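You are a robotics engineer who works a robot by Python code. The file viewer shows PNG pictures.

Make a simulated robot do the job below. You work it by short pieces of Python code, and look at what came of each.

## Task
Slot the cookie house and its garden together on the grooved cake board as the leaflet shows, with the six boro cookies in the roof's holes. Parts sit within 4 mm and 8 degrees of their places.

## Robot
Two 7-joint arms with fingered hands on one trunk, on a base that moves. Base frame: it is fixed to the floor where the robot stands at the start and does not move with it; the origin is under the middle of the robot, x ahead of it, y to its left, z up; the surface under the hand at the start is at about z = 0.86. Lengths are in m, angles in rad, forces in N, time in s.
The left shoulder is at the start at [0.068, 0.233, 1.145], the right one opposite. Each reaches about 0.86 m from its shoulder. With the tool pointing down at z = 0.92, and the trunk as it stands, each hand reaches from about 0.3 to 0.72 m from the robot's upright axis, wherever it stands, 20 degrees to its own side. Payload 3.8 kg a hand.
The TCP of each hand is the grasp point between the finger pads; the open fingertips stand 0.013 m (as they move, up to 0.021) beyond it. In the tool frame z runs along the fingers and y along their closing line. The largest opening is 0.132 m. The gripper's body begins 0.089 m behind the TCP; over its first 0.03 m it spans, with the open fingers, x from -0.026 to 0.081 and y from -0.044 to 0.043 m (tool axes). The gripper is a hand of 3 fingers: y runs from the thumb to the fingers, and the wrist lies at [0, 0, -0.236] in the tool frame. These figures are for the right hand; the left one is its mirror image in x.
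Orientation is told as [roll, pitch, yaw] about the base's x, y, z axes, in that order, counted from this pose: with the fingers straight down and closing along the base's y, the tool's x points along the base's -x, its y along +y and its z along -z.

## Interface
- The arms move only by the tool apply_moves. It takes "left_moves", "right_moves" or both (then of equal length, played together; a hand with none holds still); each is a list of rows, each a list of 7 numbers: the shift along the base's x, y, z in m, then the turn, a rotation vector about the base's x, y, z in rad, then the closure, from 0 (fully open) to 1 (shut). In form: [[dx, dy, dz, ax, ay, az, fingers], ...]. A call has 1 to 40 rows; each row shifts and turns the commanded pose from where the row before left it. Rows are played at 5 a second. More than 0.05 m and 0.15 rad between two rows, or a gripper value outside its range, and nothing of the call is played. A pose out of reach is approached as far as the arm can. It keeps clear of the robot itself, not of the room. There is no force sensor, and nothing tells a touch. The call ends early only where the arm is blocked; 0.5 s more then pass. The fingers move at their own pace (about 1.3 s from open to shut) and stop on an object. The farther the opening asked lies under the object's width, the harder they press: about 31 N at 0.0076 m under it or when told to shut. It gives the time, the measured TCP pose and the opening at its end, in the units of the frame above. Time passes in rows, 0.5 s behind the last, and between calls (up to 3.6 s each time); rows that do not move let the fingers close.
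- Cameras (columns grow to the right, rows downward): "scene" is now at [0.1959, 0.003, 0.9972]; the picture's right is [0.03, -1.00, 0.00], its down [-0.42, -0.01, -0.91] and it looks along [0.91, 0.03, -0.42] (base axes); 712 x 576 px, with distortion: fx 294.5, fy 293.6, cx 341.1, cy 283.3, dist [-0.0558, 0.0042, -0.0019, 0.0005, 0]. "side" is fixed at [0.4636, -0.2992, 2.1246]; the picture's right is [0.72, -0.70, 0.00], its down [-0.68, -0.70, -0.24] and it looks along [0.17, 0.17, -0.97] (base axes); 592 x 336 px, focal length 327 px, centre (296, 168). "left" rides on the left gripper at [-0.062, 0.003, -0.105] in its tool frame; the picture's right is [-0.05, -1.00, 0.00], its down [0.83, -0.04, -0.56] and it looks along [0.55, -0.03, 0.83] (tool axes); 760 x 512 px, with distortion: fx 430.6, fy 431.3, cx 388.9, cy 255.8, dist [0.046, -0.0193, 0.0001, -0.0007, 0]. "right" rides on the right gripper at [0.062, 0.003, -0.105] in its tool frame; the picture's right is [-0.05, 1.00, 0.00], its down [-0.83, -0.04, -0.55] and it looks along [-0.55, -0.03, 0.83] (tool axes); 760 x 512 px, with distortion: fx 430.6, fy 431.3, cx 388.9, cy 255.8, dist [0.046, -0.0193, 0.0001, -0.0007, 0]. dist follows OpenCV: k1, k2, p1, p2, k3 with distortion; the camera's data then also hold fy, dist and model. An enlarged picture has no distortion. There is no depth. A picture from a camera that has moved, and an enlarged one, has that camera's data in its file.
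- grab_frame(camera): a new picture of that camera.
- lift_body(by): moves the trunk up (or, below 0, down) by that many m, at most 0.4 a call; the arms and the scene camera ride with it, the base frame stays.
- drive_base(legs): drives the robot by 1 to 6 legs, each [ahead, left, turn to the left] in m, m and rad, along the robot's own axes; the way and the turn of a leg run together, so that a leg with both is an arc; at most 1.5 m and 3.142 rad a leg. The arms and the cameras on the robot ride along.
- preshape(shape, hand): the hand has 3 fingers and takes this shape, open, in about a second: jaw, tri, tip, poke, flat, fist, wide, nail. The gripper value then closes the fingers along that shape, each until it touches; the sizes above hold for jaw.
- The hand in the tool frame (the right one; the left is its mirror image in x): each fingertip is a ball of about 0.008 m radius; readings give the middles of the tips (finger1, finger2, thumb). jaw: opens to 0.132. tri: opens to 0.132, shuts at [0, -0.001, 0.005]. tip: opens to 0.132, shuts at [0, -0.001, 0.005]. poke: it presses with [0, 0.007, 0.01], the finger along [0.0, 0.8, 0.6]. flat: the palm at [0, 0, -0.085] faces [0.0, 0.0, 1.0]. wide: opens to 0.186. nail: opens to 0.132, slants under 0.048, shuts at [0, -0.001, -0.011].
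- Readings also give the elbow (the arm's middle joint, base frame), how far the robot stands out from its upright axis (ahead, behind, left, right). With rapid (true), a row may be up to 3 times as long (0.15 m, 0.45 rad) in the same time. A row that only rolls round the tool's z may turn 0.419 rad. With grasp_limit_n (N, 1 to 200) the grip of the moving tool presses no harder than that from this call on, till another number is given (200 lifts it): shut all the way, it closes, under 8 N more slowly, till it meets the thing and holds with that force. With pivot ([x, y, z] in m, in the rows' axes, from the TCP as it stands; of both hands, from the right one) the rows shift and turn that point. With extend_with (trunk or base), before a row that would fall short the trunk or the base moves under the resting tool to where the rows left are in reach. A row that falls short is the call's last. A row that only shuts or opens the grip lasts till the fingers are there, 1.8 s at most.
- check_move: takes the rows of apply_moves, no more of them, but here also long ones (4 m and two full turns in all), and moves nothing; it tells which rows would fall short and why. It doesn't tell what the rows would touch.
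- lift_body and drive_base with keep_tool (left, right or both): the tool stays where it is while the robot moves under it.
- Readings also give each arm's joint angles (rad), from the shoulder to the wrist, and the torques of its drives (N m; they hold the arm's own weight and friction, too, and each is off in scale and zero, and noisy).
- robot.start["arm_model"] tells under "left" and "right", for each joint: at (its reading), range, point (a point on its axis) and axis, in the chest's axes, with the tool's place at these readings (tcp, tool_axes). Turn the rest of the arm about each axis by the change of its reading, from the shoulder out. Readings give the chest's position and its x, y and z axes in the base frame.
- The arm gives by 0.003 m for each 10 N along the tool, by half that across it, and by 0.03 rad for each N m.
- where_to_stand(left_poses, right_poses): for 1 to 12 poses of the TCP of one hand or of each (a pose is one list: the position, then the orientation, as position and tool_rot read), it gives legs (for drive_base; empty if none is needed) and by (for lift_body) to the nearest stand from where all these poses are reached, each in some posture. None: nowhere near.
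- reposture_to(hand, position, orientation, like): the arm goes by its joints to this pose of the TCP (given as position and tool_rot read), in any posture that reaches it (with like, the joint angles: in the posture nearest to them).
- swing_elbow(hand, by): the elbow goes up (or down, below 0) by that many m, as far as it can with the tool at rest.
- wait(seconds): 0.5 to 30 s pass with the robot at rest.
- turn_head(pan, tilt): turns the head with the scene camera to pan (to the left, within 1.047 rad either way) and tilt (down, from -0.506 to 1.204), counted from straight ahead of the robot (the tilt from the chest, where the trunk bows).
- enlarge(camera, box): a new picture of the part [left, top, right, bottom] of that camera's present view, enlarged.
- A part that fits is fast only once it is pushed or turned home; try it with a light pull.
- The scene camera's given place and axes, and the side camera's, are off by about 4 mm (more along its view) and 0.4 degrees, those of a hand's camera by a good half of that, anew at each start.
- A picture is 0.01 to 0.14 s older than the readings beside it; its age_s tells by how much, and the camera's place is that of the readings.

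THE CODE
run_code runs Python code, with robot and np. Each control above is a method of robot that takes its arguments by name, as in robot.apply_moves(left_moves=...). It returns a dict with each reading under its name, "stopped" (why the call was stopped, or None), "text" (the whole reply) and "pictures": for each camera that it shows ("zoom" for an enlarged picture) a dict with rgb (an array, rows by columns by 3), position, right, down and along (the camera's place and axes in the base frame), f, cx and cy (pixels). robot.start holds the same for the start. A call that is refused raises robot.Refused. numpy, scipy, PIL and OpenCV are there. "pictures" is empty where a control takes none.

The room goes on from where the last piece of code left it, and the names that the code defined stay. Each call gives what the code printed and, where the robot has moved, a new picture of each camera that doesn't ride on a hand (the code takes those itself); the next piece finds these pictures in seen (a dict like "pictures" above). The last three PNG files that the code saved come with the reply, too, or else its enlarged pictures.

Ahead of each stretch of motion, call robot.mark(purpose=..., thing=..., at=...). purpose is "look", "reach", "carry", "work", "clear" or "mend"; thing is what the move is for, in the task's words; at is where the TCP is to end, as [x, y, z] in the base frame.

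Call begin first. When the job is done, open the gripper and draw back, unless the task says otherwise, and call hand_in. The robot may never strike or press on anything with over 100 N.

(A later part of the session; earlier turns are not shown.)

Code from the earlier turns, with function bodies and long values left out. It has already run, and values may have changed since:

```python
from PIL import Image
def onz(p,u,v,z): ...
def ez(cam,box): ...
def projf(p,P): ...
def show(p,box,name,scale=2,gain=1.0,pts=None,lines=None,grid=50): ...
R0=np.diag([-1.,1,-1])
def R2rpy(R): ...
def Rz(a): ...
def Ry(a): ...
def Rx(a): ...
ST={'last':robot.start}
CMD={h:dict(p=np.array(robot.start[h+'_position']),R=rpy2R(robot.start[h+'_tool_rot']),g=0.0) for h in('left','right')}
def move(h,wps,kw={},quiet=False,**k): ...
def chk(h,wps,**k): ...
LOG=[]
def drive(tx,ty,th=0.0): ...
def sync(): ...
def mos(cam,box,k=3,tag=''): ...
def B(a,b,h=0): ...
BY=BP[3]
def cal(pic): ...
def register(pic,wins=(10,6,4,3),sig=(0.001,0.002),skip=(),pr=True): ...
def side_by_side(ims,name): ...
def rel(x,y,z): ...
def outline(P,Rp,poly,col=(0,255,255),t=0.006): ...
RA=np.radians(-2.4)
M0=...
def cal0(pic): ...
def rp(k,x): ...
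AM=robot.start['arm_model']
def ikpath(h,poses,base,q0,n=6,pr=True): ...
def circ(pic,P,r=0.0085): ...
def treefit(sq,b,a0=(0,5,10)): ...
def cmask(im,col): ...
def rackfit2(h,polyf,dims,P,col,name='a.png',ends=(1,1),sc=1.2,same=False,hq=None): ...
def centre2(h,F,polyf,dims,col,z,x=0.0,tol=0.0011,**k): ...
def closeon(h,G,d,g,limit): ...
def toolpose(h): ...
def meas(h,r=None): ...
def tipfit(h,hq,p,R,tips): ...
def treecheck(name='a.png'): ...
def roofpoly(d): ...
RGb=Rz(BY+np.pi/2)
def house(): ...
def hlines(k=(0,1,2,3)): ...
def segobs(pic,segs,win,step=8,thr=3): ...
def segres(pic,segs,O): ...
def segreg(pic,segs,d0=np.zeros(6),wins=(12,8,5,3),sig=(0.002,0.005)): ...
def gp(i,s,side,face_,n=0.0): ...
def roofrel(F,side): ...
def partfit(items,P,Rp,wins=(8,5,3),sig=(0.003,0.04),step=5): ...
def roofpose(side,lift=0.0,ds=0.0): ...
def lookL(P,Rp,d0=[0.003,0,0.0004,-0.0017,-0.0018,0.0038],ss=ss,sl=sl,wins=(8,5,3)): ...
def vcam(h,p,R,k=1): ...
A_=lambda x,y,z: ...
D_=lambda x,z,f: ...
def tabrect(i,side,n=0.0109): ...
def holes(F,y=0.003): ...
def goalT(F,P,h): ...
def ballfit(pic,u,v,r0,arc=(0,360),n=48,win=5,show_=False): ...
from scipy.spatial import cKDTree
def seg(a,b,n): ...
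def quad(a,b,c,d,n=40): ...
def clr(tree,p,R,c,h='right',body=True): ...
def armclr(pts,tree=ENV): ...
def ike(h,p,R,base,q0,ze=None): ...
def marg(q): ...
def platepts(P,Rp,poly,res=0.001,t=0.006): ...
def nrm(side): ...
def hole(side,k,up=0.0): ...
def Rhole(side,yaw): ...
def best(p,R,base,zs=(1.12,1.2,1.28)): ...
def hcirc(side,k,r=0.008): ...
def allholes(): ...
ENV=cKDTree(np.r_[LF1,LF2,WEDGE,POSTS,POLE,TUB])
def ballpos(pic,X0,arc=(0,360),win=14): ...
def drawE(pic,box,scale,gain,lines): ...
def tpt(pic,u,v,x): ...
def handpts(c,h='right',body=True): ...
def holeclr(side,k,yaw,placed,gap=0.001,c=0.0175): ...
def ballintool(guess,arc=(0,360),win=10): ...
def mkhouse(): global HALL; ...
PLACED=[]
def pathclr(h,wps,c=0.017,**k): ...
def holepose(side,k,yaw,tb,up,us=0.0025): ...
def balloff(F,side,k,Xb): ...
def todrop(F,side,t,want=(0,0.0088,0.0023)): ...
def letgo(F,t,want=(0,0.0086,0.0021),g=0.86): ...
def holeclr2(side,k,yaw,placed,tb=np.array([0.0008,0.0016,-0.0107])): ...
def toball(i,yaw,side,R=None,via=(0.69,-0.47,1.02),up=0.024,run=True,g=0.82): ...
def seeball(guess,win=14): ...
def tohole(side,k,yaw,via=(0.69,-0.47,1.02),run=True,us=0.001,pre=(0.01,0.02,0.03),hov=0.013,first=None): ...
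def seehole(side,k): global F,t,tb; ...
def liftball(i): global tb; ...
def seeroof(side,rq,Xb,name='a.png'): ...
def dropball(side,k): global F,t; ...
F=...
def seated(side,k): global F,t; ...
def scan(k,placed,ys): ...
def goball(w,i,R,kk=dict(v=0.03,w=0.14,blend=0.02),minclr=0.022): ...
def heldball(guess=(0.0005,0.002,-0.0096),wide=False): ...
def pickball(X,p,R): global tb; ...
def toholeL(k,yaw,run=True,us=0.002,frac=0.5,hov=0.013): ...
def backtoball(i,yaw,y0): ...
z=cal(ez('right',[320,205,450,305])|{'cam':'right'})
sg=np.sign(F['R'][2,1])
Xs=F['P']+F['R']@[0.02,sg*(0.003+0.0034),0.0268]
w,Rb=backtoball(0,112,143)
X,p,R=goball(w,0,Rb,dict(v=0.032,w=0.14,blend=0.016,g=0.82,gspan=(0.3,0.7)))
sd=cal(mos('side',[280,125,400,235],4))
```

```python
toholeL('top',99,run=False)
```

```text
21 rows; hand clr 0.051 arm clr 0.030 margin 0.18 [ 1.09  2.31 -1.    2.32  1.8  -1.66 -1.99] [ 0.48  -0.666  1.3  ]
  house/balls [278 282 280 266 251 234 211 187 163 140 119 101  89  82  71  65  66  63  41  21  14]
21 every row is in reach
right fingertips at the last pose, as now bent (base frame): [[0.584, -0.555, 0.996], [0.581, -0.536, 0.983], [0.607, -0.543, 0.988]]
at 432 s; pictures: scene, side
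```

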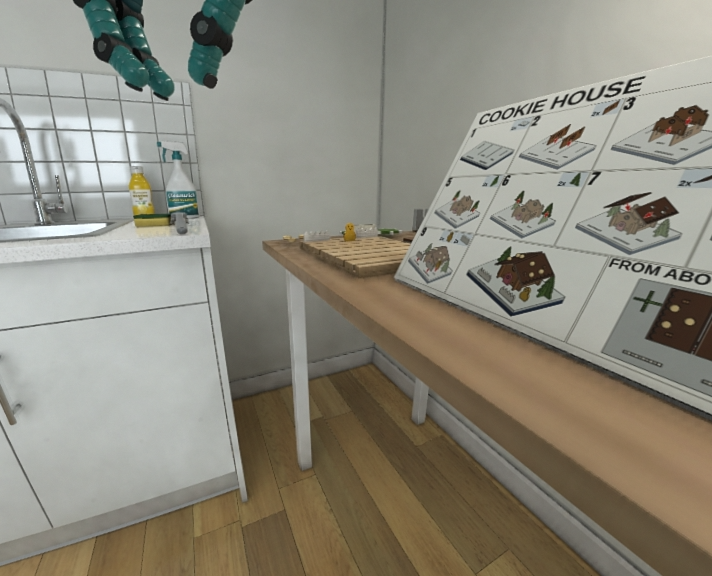

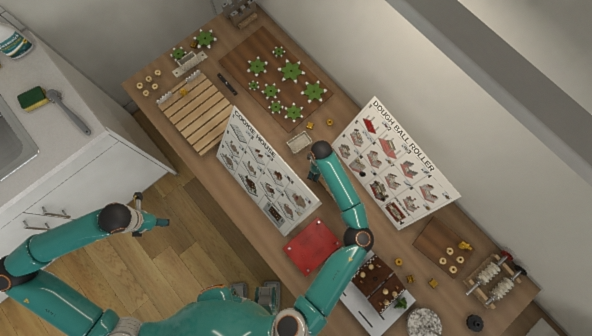

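```python
r=toholeL('top',99);seehole(1,'top');print(F['good'])
```

```text
21 rows; hand clr 0.051 arm clr 0.030 margin 0.18 [ 1.09  2.31 -1.    2.32  1.8  -1.66 -1.99] [ 0.48  -0.666  1.3  ]
  house/balls [278 282 280 266 251 234 211 187 163 140 119 101  89  82  71  65  66  63  41  21  14]
21 every row is in reach
right fingertips at the last pose, as now bent (base frame): [[0.584, -0.555, 0.996], [0.581, -0.536, 0.983], [0.607, -0.543, 0.988]]
t 436.3 stopped None base [0.0819, -0.3498, 0.852]
right [ 0.5929 -0.5516  0.978 ] [0.11, 0.584, 1.708] w 0.0086 err mm [ 1.  -1.   0.2] rot [-0.013  0.006 -0.001] elbow [0.4822, -0.6678, 1.2943] q [1.107, 2.309, -0.99, 2.309, 1.806, -1.686, -1.995]
held ball [ 0.48  1.82 -9.7 ] 0.48 [396.4 280. ]
roof fit [-0.  -2.5 -2.5  5.1 -0.9  0.1] sd [0.  0.  0.  0.7 1.3 0.4] 150 inl 146 0.06
ball from hole (X, above, up-slope) mm [ 1.24 26.31  2.18]
True
at 436 s; pictures: scene, side, a.png
```

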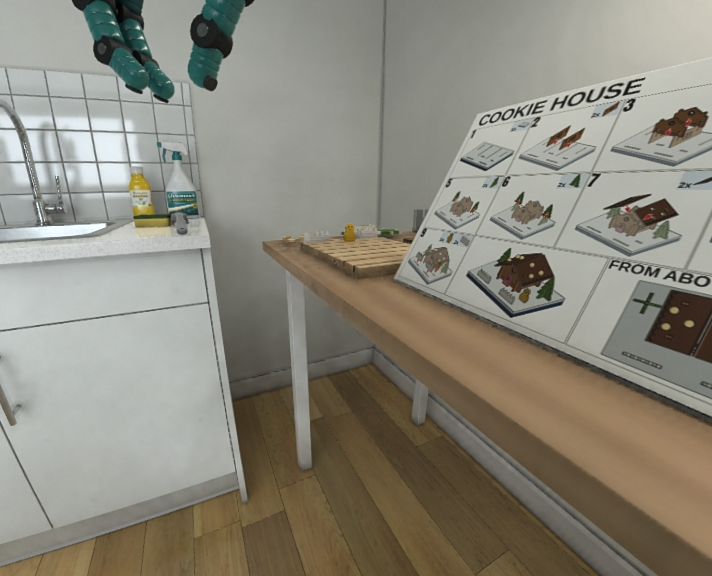

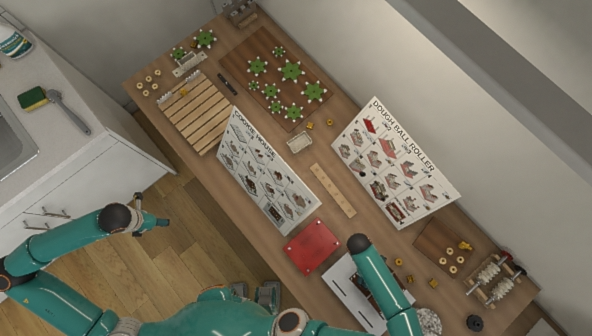

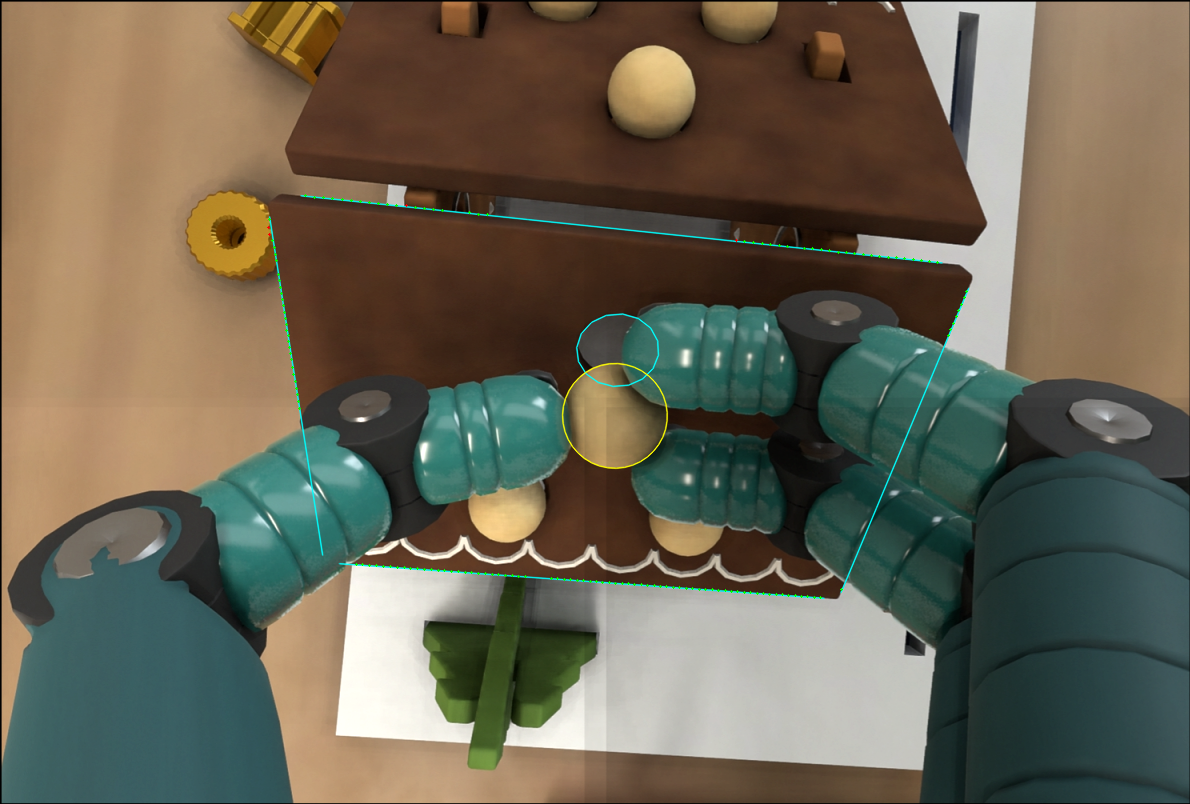

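```python
dropball(1,'top')
```

```text
t 437.8 stopped None base [0.0819, -0.3498, 0.852]
right [ 0.5914 -0.5612  0.9631] [0.108, 0.582, 1.708] w 0.0087 err mm [ 1.2 -0.8  0.8] rot [-0.01   0.004 -0.   ] elbow [0.4785, -0.6648, 1.2944] q [1.086, 2.321, -1.045, 2.327, 1.766, -1.62, -1.998]
held ball [  0.56   1.87 -10.14] 0.42 [397.5 283.4]
roof fit [-0.  -0.9 -2.   1.9 -1.3  0.7] sd [0.  0.  0.  0.6 0.9 0.3] 145 inl 143 0.05
ball from hole (X, above, up-slope) mm [1.03 6.35 2.22]
t 439.1 stopped None base [0.0819, -0.3499, 0.852]
right [ 0.5913 -0.5612  0.9633] [0.108, 0.582, 1.708] w 0.0181 err mm [ 1.1 -0.8  1. ] rot [-0.01   0.004 -0.   ] elbow [0.4785, -0.6648, 1.2944] q [1.087, 2.321, -1.044, 2.327, 1.768, -1.621, -1.998]
68 0.18557713421215455
roof fit [-0.  -1.1 -1.8  2.2 -1.3 -1.9] sd [0.  0.  0.  0.7 0.9 0.3] 137 inl 135 0.06
ball from hole (X, above, up-slope) mm [-0.08  3.05 -0.58]
at 439 s; pictures: scene, side, a.png
```

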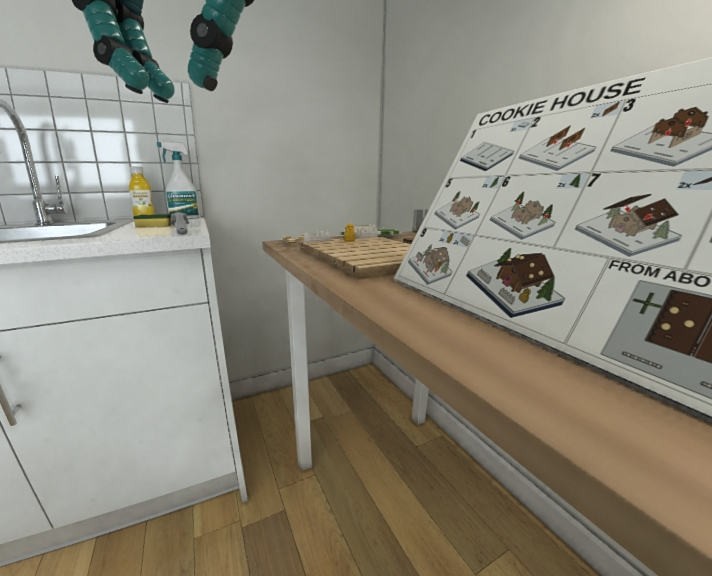

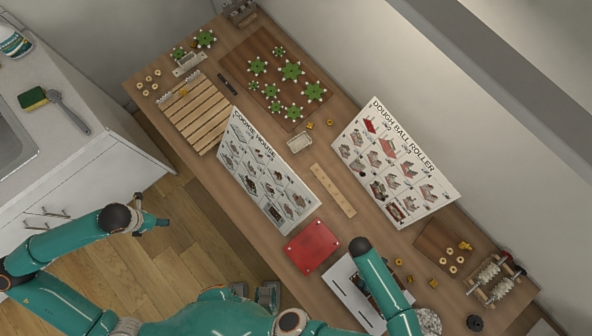

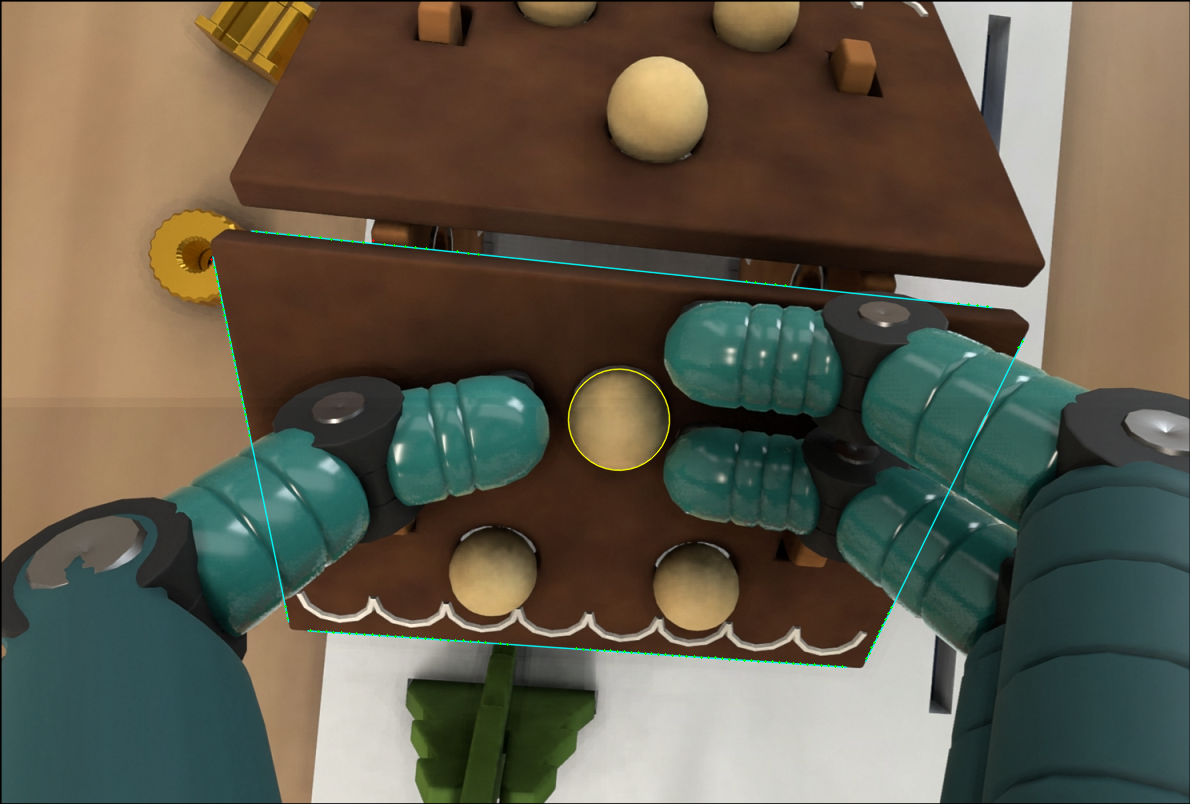

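```python
p0=CMD['right']['p'];Nn=nrm(1);Rc=Rz(0.85+RA)@R0
w=[(p0+Nn*0.03,None),(p0+Nn*0.05+[-0.005,0,0.03],None),((0.53,-0.43,1.065),Rx(-0.1)@Rz(1.25)@R0),(rel(0.39,-0.21,1.065),Rc)];kk=dict(v=0.03,w=0.12,blend=0.016)
pathclr('right',w,c=0.018,**kk);r=chk('right',w,**kk)
if r['text'].startswith('every'):
    robot.mark(purpose='clear',thing='boro cookie',at=w[-1][0].tolist());r=move('right',w,**kk)
sdr=register(mos('side',[318,232,420,328],6),sig=(0.002,0.002));uv=projf(sdr,hole(1,'top'))[0]
show(sdr,[uv[0]-150,uv[1]-170,uv[0]+230,uv[1]+200],'a.png',2,1.4,lines=sum([circ(sdr,hole(s,k,0.0034)) for s,k in PLACED],[]),grid=0)
sk=cal0(mos('side',[130,30,235,130],6)) if 'side' in M0 else cal(mos('side',[130,30,235,130],6));show(sk,[0,0,*sk['rgb'].shape[1::-1]],'b.png',1.6,1.1,grid=50)
sc=cal(mos('scene',[285,212,400,262],6));show(sc,[0,0,*sc['rgb'].shape[1::-1]],'c.png',2,1.2,grid=50)
```

```text
18 rows; hand clr 0.046 arm clr 0.148 margin 0.00 [-0.07  2.57  0.68  1.96  2.41 -1.27 -0.74] [ 0.498 -0.486  1.368]
  house/balls [  3  17  43  65  79  93 102 114 125 136 150 167 187 209 233 257 275 281]
18 every row is in reach
right fingertips at the last pose, as now bent (base frame): [[0.477, -0.192, 1.077], [0.494, -0.175, 1.077], [0.511, -0.207, 1.078]]
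t 443.1 stopped None base [0.0819, -0.3499, 0.852]
right [ 0.4973 -0.1962  1.0655] [0.003, 0.008, 0.806] w 0.0183 err mm [ 0.5 -1.5  0.5] rot [-0.004  0.008 -0.002] elbow [0.6189, -0.4514, 1.2071] q [1.801, 1.33, -0.864, 2.077, 1.962, -1.862, -0.274]
reg side [0.5 0.2 0.5 0.  0.2 0.5] 129 0.2
at 443 s; pictures: scene, side, a.png, b.png
```

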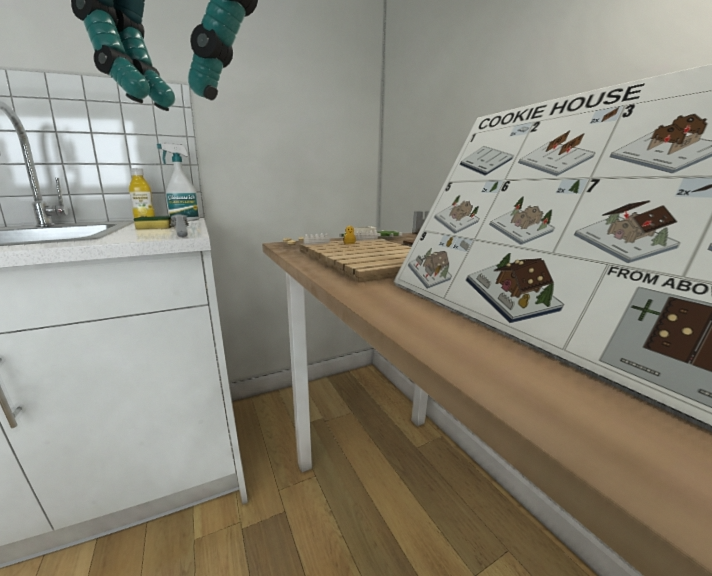

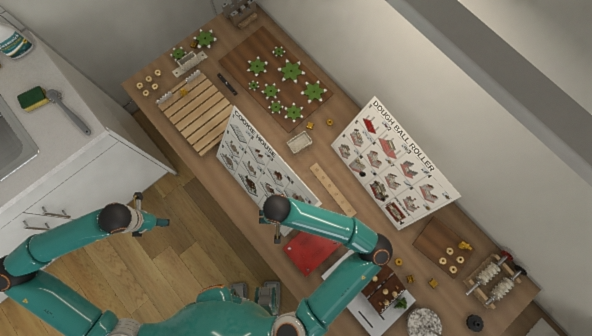

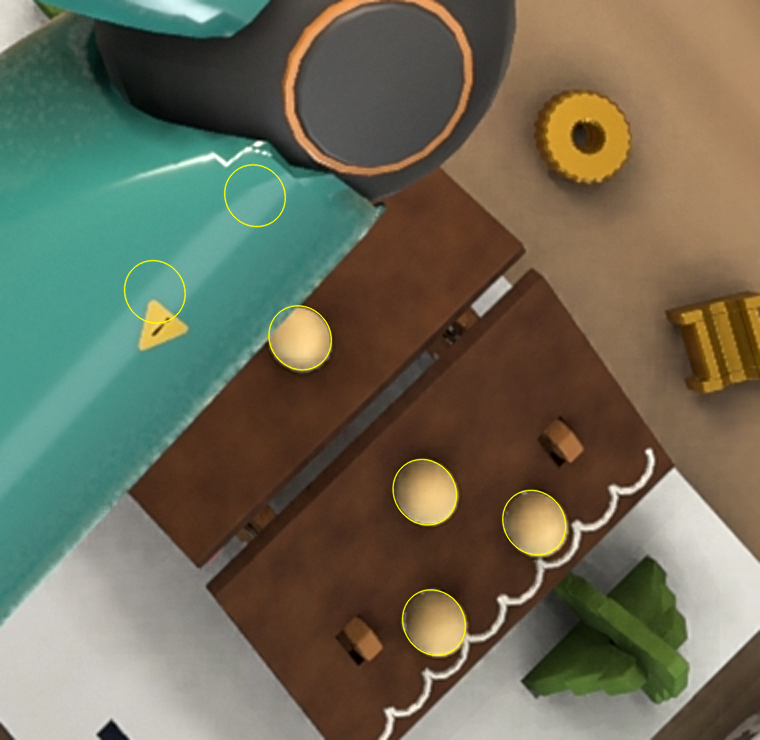

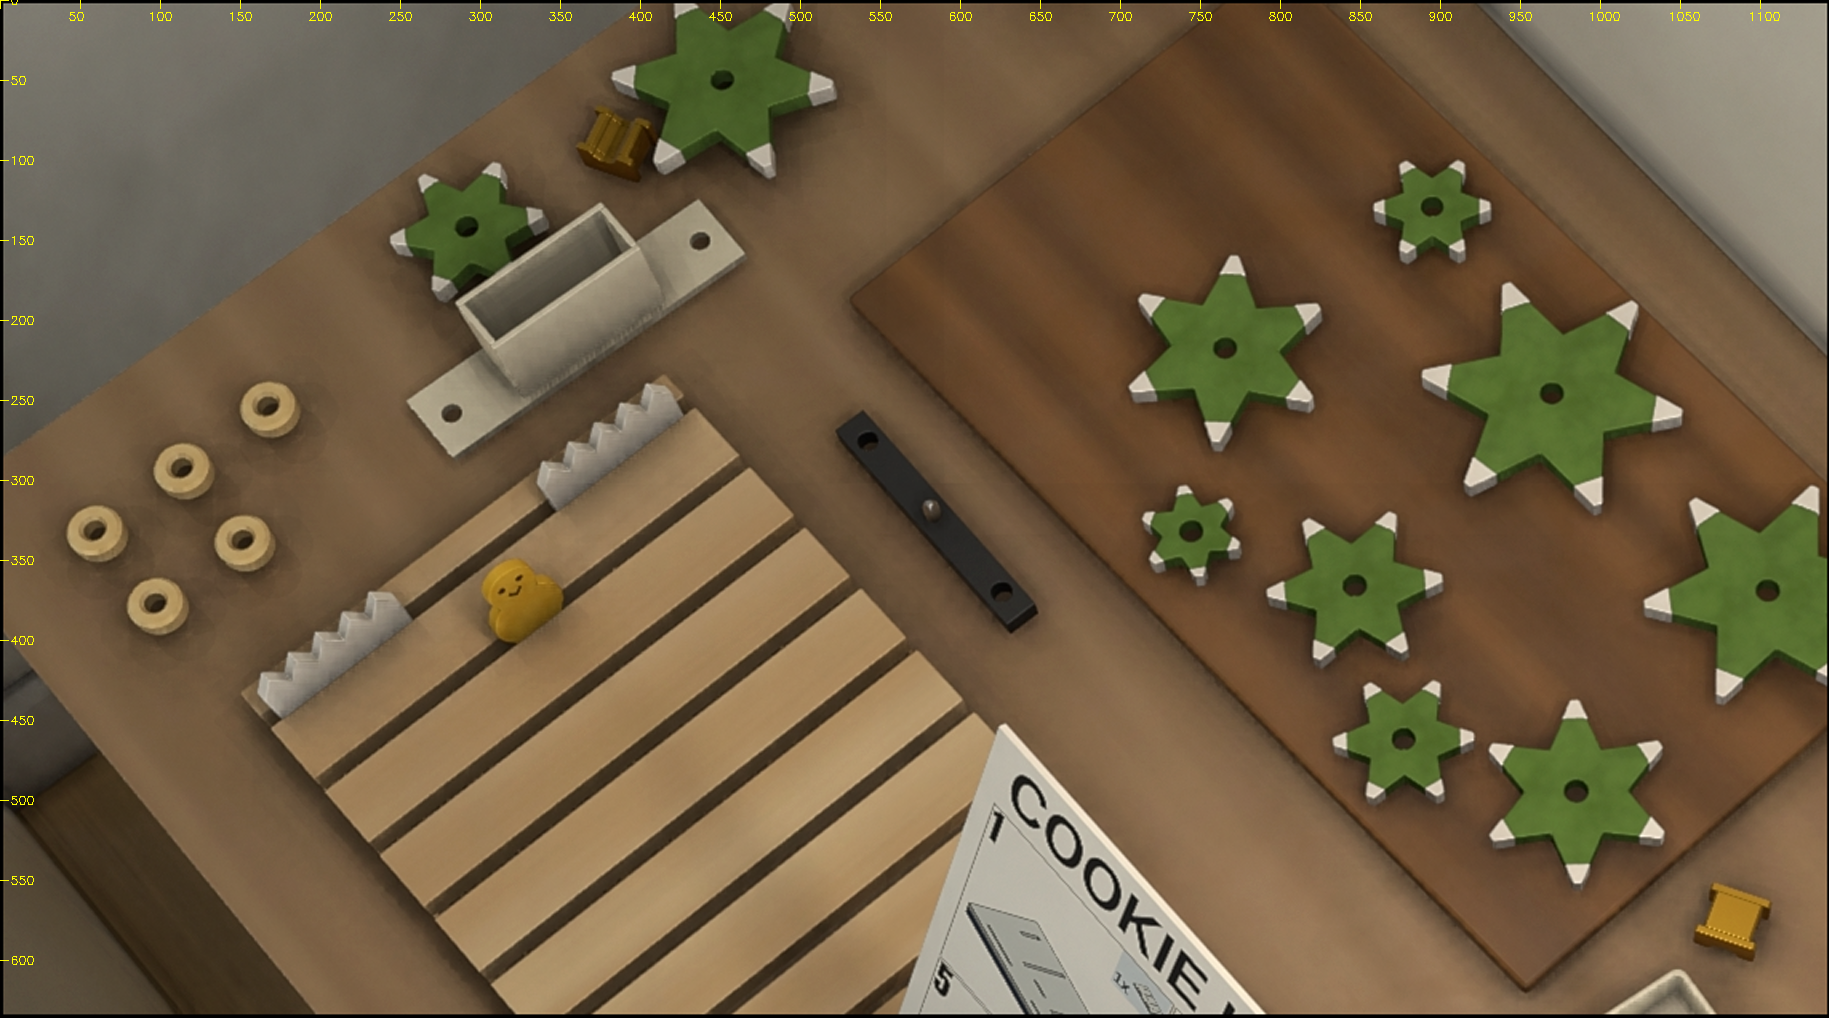

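```python
def fencepoly(d):
    t,L,H,V=d;w=L/5;o=[(-L/2,0),(L/2,0),(L/2,V)]
    for i in range(5): o+=[(L/2-w*(i+.5),H),(L/2-w*(i+1),V)]
    return o
FD=[0.006,0.070,0.038,0.027]
def chickpoly(d):
    t,Rb,zb,Rh,zh,w=d;o=[(-w/2,0),(w/2,0)];z0=zb-np.sqrt(Rb**2-(w/2)**2);o.append((w/2,z0))
    zi=(Rb**2-Rh**2+zh**2-zb**2)/(2*(zh-zb));a0=np.arcsin((z0-zb)/Rb);a1=np.arcsin((zi-zb)/Rb);b0=np.arcsin((zi-zh)/Rh)
    right=[(Rb*np.cos(a),zb+Rb*np.sin(a)) for a in np.linspace(a0,a1,9)[1:]]+[(Rh*np.cos(a),zh+Rh*np.sin(a)) for a in np.linspace(b0,np.pi/2,8)[1:-1]]
    return o+right+[(0,zh+Rh)]+[(-a,b) for a,b in right[::-1]]+[(-w/2,z0)]
CD=[0.006,0.0167,0.023,0.012,0.045,0.024]
print(M0.keys())
ls=outline(rp(8,0.498),Rz(RA),fencepoly(FD))+outline(rp(8,0.646),Rz(RA),fencepoly(FD))+outline(rp(7,0.571),Rz(RA),chickpoly(CD))
show(sk,[140,200,470,480],'a.png',3.5,1.2,lines=ls,grid=50)
sc=mos('scene',[285,212,400,262],6);sc=cal0(sc) if 'scene' in M0 else cal(sc)
side_by_side([show(sc,[0,0,712,576],None,1.3,1.3,lines=ls,grid=50)],'b.png')
print(onz(sk,520,395,0.864),onz(sk,665,300,0.864),[onz(sk,495,345,z) for z in(0.89,0.9,0.91)])
```

```text
dict_keys(['left', 'scene', 'right'])
[0.6625 0.3816 0.864 ] [0.7845 0.3657 0.864 ] [array([0.6707, 0.4081, 0.89  ]), array([0.669 , 0.4024, 0.9   ]), array([0.6673, 0.3967, 0.91  ])]
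at 443 s; pictures: a.png, b.png
```

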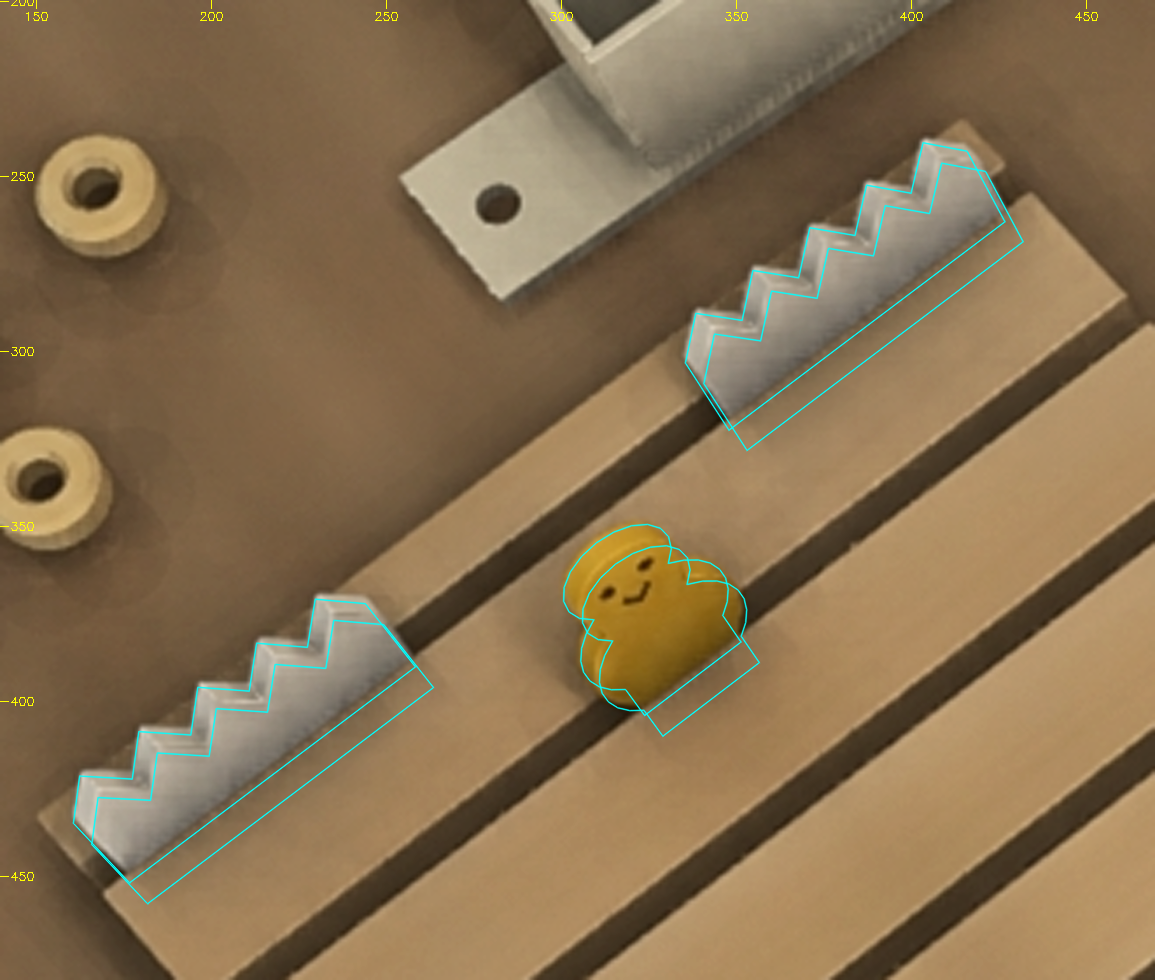

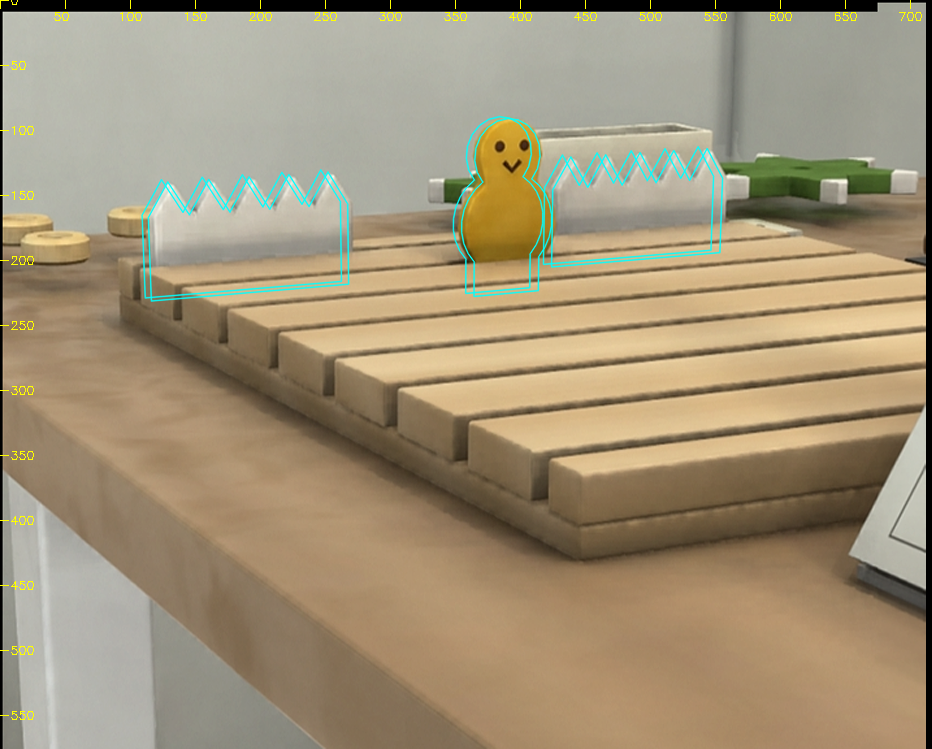

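```python
handpts_nail=handpts
def handpts(c,h='right',body=True):
    o=[];e=c-0.0085
    for x,s in((0.012,1),(-0.012,1),(0,-1)):
        J=[(x,s*c,0.0045,0.008 if s>0 else 0.0085),(x,s*((0.0265 if s>0 else 0.0205)+e),-0.0115 if s>0 else -0.014,0.0097),(x,s*(0.0435+e*0.6),-0.042,0.011),(x,s*0.033,-0.092,0.012)]
        for a,b in zip(J[:-1],J[1:]): o+=list(seg(a,b,8))
        o.append((x,s*(c+0.003),0.0125,0.003))
    if body: o+=[(0,0,-0.118,0.047),(0,0,-0.15,0.042),(0,0,-0.19,0.036),(0,0,-0.236,0.04),(0.072,0,-0.115,0.021),(0.05,0,-0.14,0.015),(-0.045,0,-0.12,0.016)]
    o=np.array(o)
    if h=='left': o[:,0]*=-1
    return o
BALLT=cKDTree(np.array([hole(s,k,0.0034) for s,k in PLACED]))
def grippose(P,Rp,x,z,tilt):
    """tool pose on a plate: tips' middle at (x,z) of the part, wrist leaning to the part's +X by tilt"""
    R=Rp@Ry(tilt)@R0;return P+Rp@[x,0,z]-R[:,2]*0.0045,R
for h,s in(('left',1),('right',-1)):
    for x in(0.0,0.007,0.014):
        out=''
        for tl_ in(0,0.1,0.2,0.3):
            p_,R_=grippose(B(-0.078,s*0.068,-0.01),RGb,s*x,0.027,s*tl_)
            out+=' %.1f/%.1f'%(1000*min(clr(HALL,p_+[0,0,dz],R_,0.0145,h) for dz in(0,0.01,0.02,0.03,0.04)),1000*min(clr(HALL,p_+[0,0,dz],R_,0.0085,h) for dz in(0,0.01,0.02,0.03,0.04)))
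        print(h,x,out)
FRT=cKDTree(platepts(B(-0.078,-0.068,-0.01),RGb,fencepoly(FD)))
for h in('left','right'):
  for sgn in(1,-1):
    for z in(0.024,0.03):
        p_,R_=grippose(B(-0.03,-0.1,-0.01),Rz(BY+sgn*np.pi/2),0,z,0);print('chick',h,sgn,z,[round(1000*min(clr(T_,p_+[0,0,dz],R_,0.0145,h) for dz in(0,0.01,0.02,0.03,0.04)),1) for T_ in(HALL,FRT,ENV)])
```

```text
left 0.0  -4.4/-1.2 -2.8/0.1 -2.1/1.1 -1.4/2.0
left 0.007  -1.7/1.3 -0.6/2.8 0.5/3.9 1.7/4.8
left 0.014  1.0/4.3 2.6/5.5 4.5/7.2 6.6/9.2
right 0.0  -5.6/-2.8 -4.6/-1.5 -3.7/-0.3 -2.9/0.7
right 0.007  -3.3/-0.1 -1.9/1.4 -1.0/2.3 -0.3/3.1
right 0.014  -0.4/2.8 0.7/4.0 2.4/5.5 4.4/7.3
chick left 1 0.024 [np.float64(5.3), np.float64(3.7), np.float64(103.9)]
chick left 1 0.03 [np.float64(5.4), np.float64(6.3), np.float64(103.9)]
chick left -1 0.024 [np.float64(-1.2), np.float64(8.1), np.float64(83.6)]
chick left -1 0.03 [np.float64(-0.8), np.float64(11.8), np.float64(83.6)]
chick right 1 0.024 [np.float64(5.3), np.float64(3.7), np.float64(83.6)]
chick right 1 0.03 [np.float64(5.4), np.float64(6.3), np.float64(83.6)]
chick right -1 0.024 [np.float64(-1.2), np.float64(8.1), np.float64(103.9)]
chick right -1 0.03 [np.float64(-0.8), np.float64(11.8), np.float64(103.9)]
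at 443 s; pictures: none, as the robot has not moved
```

```python
import inspect
q=LOG[105];print(q['rgb'].shape)
Image.fromarray(q['rgb']).save('a.png')
for i in (104,108):
    s=LOG[i]['state'];print(i,{k:s[k] for k in s if 'position' in k or 'tool_rot' in k or 'joint angles' in k or 'head' in k})
Image.fromarray(LOG[108]['rgb']).resize((760,512)).save('b.png')
print([(i,q['cam'],q['rgb'].shape) for i,q in enumerate(LOG[:8])])
import glob;print(glob.glob('*.png'))
```

```text
(577, 712, 3)
104 {'left_position': [0.6475, 0.3869, 0.968], 'left_tool_rot': [-0.003, -0.004, -0.045], 'left_joint angles': [1.868, 0.887, -1.264, 1.435, -1.464, 1.625, -0.649], 'right_position': [0.481, 0.0883, 1.0598], 'right_tool_rot': [0.001, 0.004, -0.044], 'right_joint angles': [2.267, 1.311, -1.496, 2.082, 2.049, -1.541, -0.3], 'robot x, y, heading': [0.0897, 0.2553, -0.003], 'chest position': [0.1092, 0.26, 1.1345], 'head pan, tilt': [0.222, 0.298]}
108 {'left_position': [0.5993, 0.5901, 1.0511], 'left_tool_rot': [-0.003, -0.004, -0.045], 'left_joint angles': [1.834, 1.41, -1.162, 1.593, -1.342, 1.766, -0.972], 'right_position': [0.4916, 0.4329, 0.9675], 'right_tool_rot': [0.001, 0.006, -0.044], 'right_joint angles': [2.281, 0.216, -1.548, 1.281, 1.981, -1.384, -0.049], 'robot x, y, heading': [0.0898, 0.2554, -0.003], 'chest position': [0.1083, 0.2599, 1.1354], 'head pan, tilt': [0.222, 0.298]}
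[(0, 'left', (512, 760, 3)), (1, 'left', (1005, 1488, 3)), (2, 'left', (1005, 1488, 3)), (3, 'left', (1005, 1488, 3)), (4, 'left', (1005, 1488, 3)), (5, 'left', (1005, 1488, 3)), (6, 'scene', (577, 712, 3)), (7, 'scene', (1200, 2181, 3))]
['mr.png', 'or.png', 'r.png', 'ob.png', 'a.png', 'c.png', 'z3.png', 'z1.png', 'l.png', 'z2.png', 'b.png']
at 443 s; pictures: a.png, b.png
```

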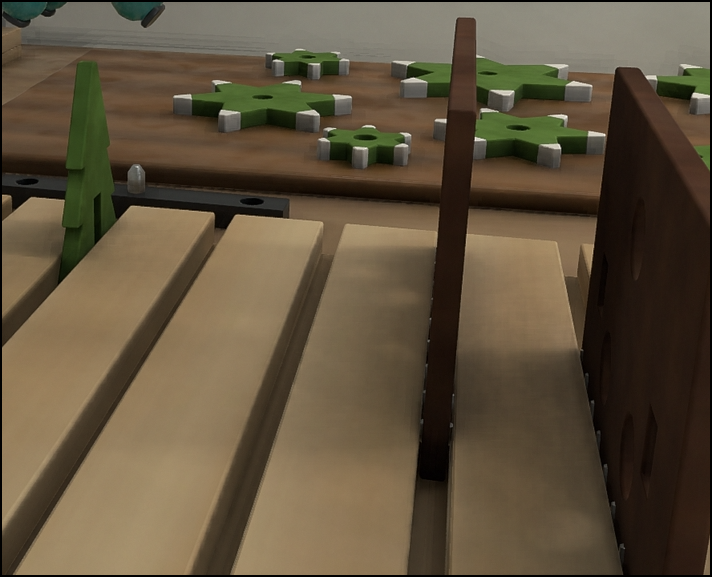

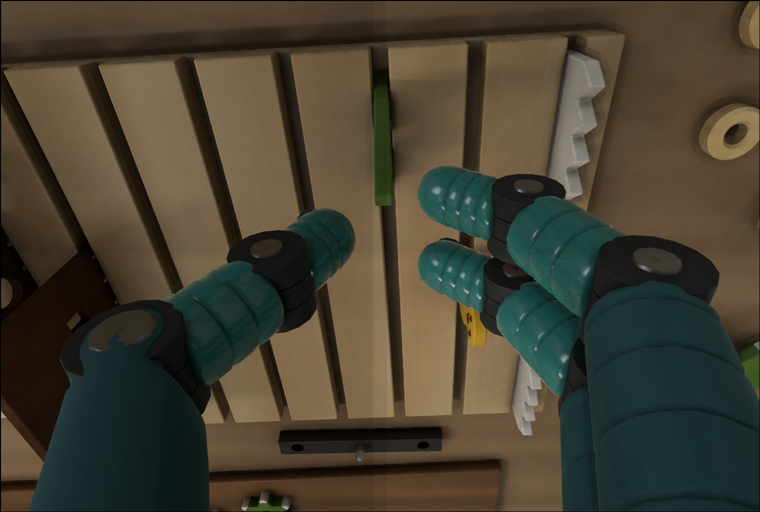

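```python
TL=0.28
FXZ={'left':(0.014,0.0265,TL),'right':(-0.014,0.0265,-TL)}
FP={'left':rp(8,0.646),'right':rp(8,0.498)}
for h in FP:
    p,R=grippose(FP[h],Rz(RA),*FXZ[h]);print(h,p,R2rpy(R))
    q0=np.array(LOG[104]['state'][h+'_joint angles'])
    ikpath(h,[(p+[0,0,0.12],R),(p,R)],(0.09,0.26,0),q0)
print('board')
for base in [(0.03,-0.579,0),(0.0,-0.579,0),(-0.03,-0.579,0),(0.06,-0.579,0)]:
  print(base)
  for h,b in(('left',0.068),('right',-0.068)):
    p,R=grippose(B(-0.078,b,-0.01),RGb,*FXZ[h])
    q0=np.array(LOG[104]['state'][h+'_joint angles']) if h=='right' else np.array(ST['last']['left_joint angles'])
    ikpath(h,[(p+[0,0,0.12],R),(p,R)],base,q0,n=10)
print(AM['left']['range'],AM['right']['range'])
```

```text
left [0.6612 0.5002 0.8998] [-0.      0.28   -0.0419]
  err 0.0000 q [ 1.96  0.89 -1.28  0.94 -1.34  1.98 -1.08] margin 0.03 elbow [0.454 0.611 1.197] wrist [0.727 0.497 1.247]
  err 0.0000 q [ 1.77  0.88 -1.31  1.03 -1.39  1.77 -1.07] margin 0.24 elbow [0.455 0.623 1.139] wrist [0.727 0.497 1.127]
right [0.4828 0.5077 0.8998] [ 0.     -0.28   -0.0419]
  err 0.0000 q [ 2.49  0.02 -1.5   1.11  1.84 -1.45  0.07] margin 0.42 elbow [0.39  0.214 1.27 ] wrist [0.417 0.51  1.247]
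  err 0.0000 q [ 2.31 -0.07 -1.61  1.17  1.68 -1.3   0.19] margin 0.33 elbow [0.408 0.222 1.206] wrist [0.417 0.51  1.127]
board
(0.03, -0.579, 0)
  err 0.0000 q [ 2.11  1.17 -1.41  1.88 -1.1   1.32  1.09] margin 0.64 elbow [ 0.344 -0.163  1.247] wrist [ 0.488 -0.425  1.256]
  err 0.0000 q [ 1.9   1.12 -1.49  1.94 -1.33  1.12  1.12] margin 0.57 elbow [ 0.359 -0.16   1.191] wrist [ 0.488 -0.425  1.136]
  err 0.0000 q [ 1.99  1.14 -1.23  1.93  1.94 -1.39 -1.83] margin 0.58 elbow [ 0.353 -0.994  1.221] wrist [ 0.471 -0.721  1.256]
  err 0.0000 q [ 1.75  1.09 -1.29  2.    1.68 -1.22 -1.8 ] margin 0.51 elbow [ 0.362 -0.999  1.157] wrist [ 0.471 -0.721  1.136]
(0.0, -0.579, 0)
  err 0.0000 q [ 2.1   1.12 -1.42  1.75 -1.1   1.34  1.01] margin 0.66 elbow [ 0.324 -0.175  1.243] wrist [ 0.488 -0.425  1.256]
  err 0.0000 q [ 1.9   1.08 -1.49  1.82 -1.3   1.14  1.03] margin 0.70 elbow [ 0.337 -0.171  1.187] wrist [ 0.488 -0.425  1.136]
  err 0.0000 q [ 1.98  1.1  -1.24  1.81  1.93 -1.41 -1.91] margin 0.60 elbow [ 0.331 -0.983  1.217] wrist [ 0.471 -0.721  1.256]
  err 0.0000 q [ 1.75  1.05 -1.29  1.88  1.7  -1.24 -1.89] margin 0.63 elbow [ 0.339 -0.989  1.153] wrist [ 0.471 -0.721  1.136]
(-0.03, -0.579, 0)
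  err 0.0000 q [ 2.09  1.07 -1.43  1.61 -1.1   1.37  0.93] margin 0.63 elbow [ 0.304 -0.189  1.239] wrist [ 0.488 -0.425  1.256]
  err 0.0000 q [ 1.89  1.03 -1.49  1.68 -1.27  1.17  0.94] margin 0.83 elbow [ 0.316 -0.184  1.183] wrist [ 0.488 -0.425  1.136]
  err 0.0000 q [ 1.98  1.05 -1.24  1.68  1.92 -1.43 -1.99] margin 0.57 elbow [ 0.31  -0.97   1.214] wrist [ 0.471 -0.721  1.256]
  err 0.0000 q [ 1.76  1.01 -1.28  1.75  1.72 -1.26 -1.98] margin 0.74 elbow [ 0.317 -0.977  1.149] wrist [ 0.471 -0.721  1.136]
(0.06, -0.579, 0)
  err 0.0000 q [ 2.12  1.21 -1.41  1.99 -1.1   1.29  1.16] margin 0.52 elbow [ 0.364 -0.153  1.251] wrist [ 0.488 -0.425  1.256]
  err 0.0000 q [ 1.9   1.16 -1.5   2.06 -1.36  1.1   1.21] margin 0.45 elbow [ 0.382 -0.151  1.194] wrist [ 0.488 -0.425  1.136]
  err 0.0000 q [ 1.99  1.18 -1.22  2.05  1.94 -1.37 -1.75] margin 0.47 elbow [ 0.375 -1.003  1.226] wrist [ 0.471 -0.721  1.256]
  err 0.0000 q [ 1.75  1.13 -1.3   2.12  1.66 -1.21 -1.71] margin 0.39 elbow [ 0.386 -1.007  1.16 ] wrist [ 0.471 -0.721  1.136]
[[-1.15192, 2.96706], [-0.40143, 2.56563], [-2.56563, 2.56563], [0.03491, 2.51327], [-2.86234, 2.86234], [-2.00713, 2.00713], [-3.00197, 3.00197]] [[-1.15192, 2.96706], [-0.40143, 2.56563], [-2.56563, 2.56563], [0.03491, 2.51327], [-2.86234, 2.86234], [-2.00713, 2.00713], [-3.00197, 3.00197]]
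at 443 s; pictures: none, as the robot has not moved
```

```python
robot.mark(purpose='reach',thing='the two fences',at=[0.661,0.50,0.90])
r=drive(0.09,0.26,0.0);sync()
r=robot.preshape(shape='jaw',hand='right');ST['last']=r;CMD['right']['g']=0.0
print(r['right_shape'],r['right_width'],r['right_fingertips'],r['time_s'])
print({h:(CMD[h]['p'],R2rpy(CMD[h]['R']),CMD[h]['g']) for h in CMD})
```

```text
t 448.7 stopped None base [0.086, 0.2585, 0.012]
left [0.475  0.4454 1.0799] [-0.003, -0.006, 0.01] w 0.0257 err mm [1.4 0.1 0.8] rot [-0.003 -0.006 -0.003] elbow [0.3568, 0.7144, 1.2667] q [2.154, 1.342, -1.255, 2.068, -1.093, 1.693, -0.323]
right [0.4819 0.0523 1.0657] [0.005, 0.006, -0.032] w 0.0183 err mm [ 3.4 -0.9  0.7] rot [ 0.005  0.006 -0.   ] elbow [0.3709, -0.2094, 1.2039] q [1.799, 1.332, -0.862, 2.077, 1.962, -1.861, -0.276]
jaw 0.1264 [[0.012, 0.0714, 0.0064], [-0.0121, 0.0721, 0.0063], [-0.0006, -0.0736, 0.005]] 449.6
{'left': (array([0.4755, 0.4447, 1.0794]), array([0.   , 0.   , 0.013]), 0.8), 'right': (array([0.4807, 0.0526, 1.0659]), array([-0.    ,  0.    , -0.0319]), 0.0)}
at 450 s; pictures: scene, side
```

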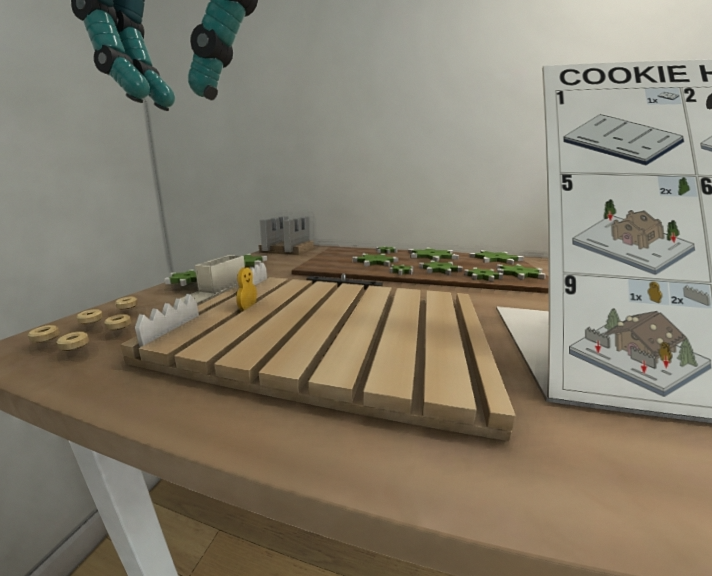

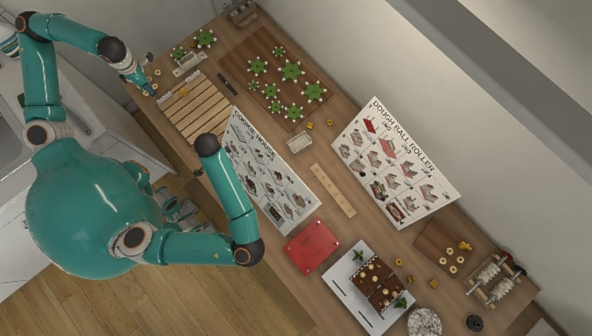

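```python
z=mos('scene',[556,268,704,410],6);Image.fromarray(z['rgb']).save('a.png')
s=mos('scene',[110,240,330,370],5);sq=cal(s)
L=[]
for h in FP: L+=outline(FP[h],Rz(RA),fencepoly(FD))
L+=outline(rp(7,0.571),Rz(RA),chickpoly(CD))
show(sq,[0,0,sq['rgb'].shape[1],sq['rgb'].shape[0]],'b.png',scale=1,lines=L,grid=0)
```

```text
at 450 s; pictures: a.png, b.png
```

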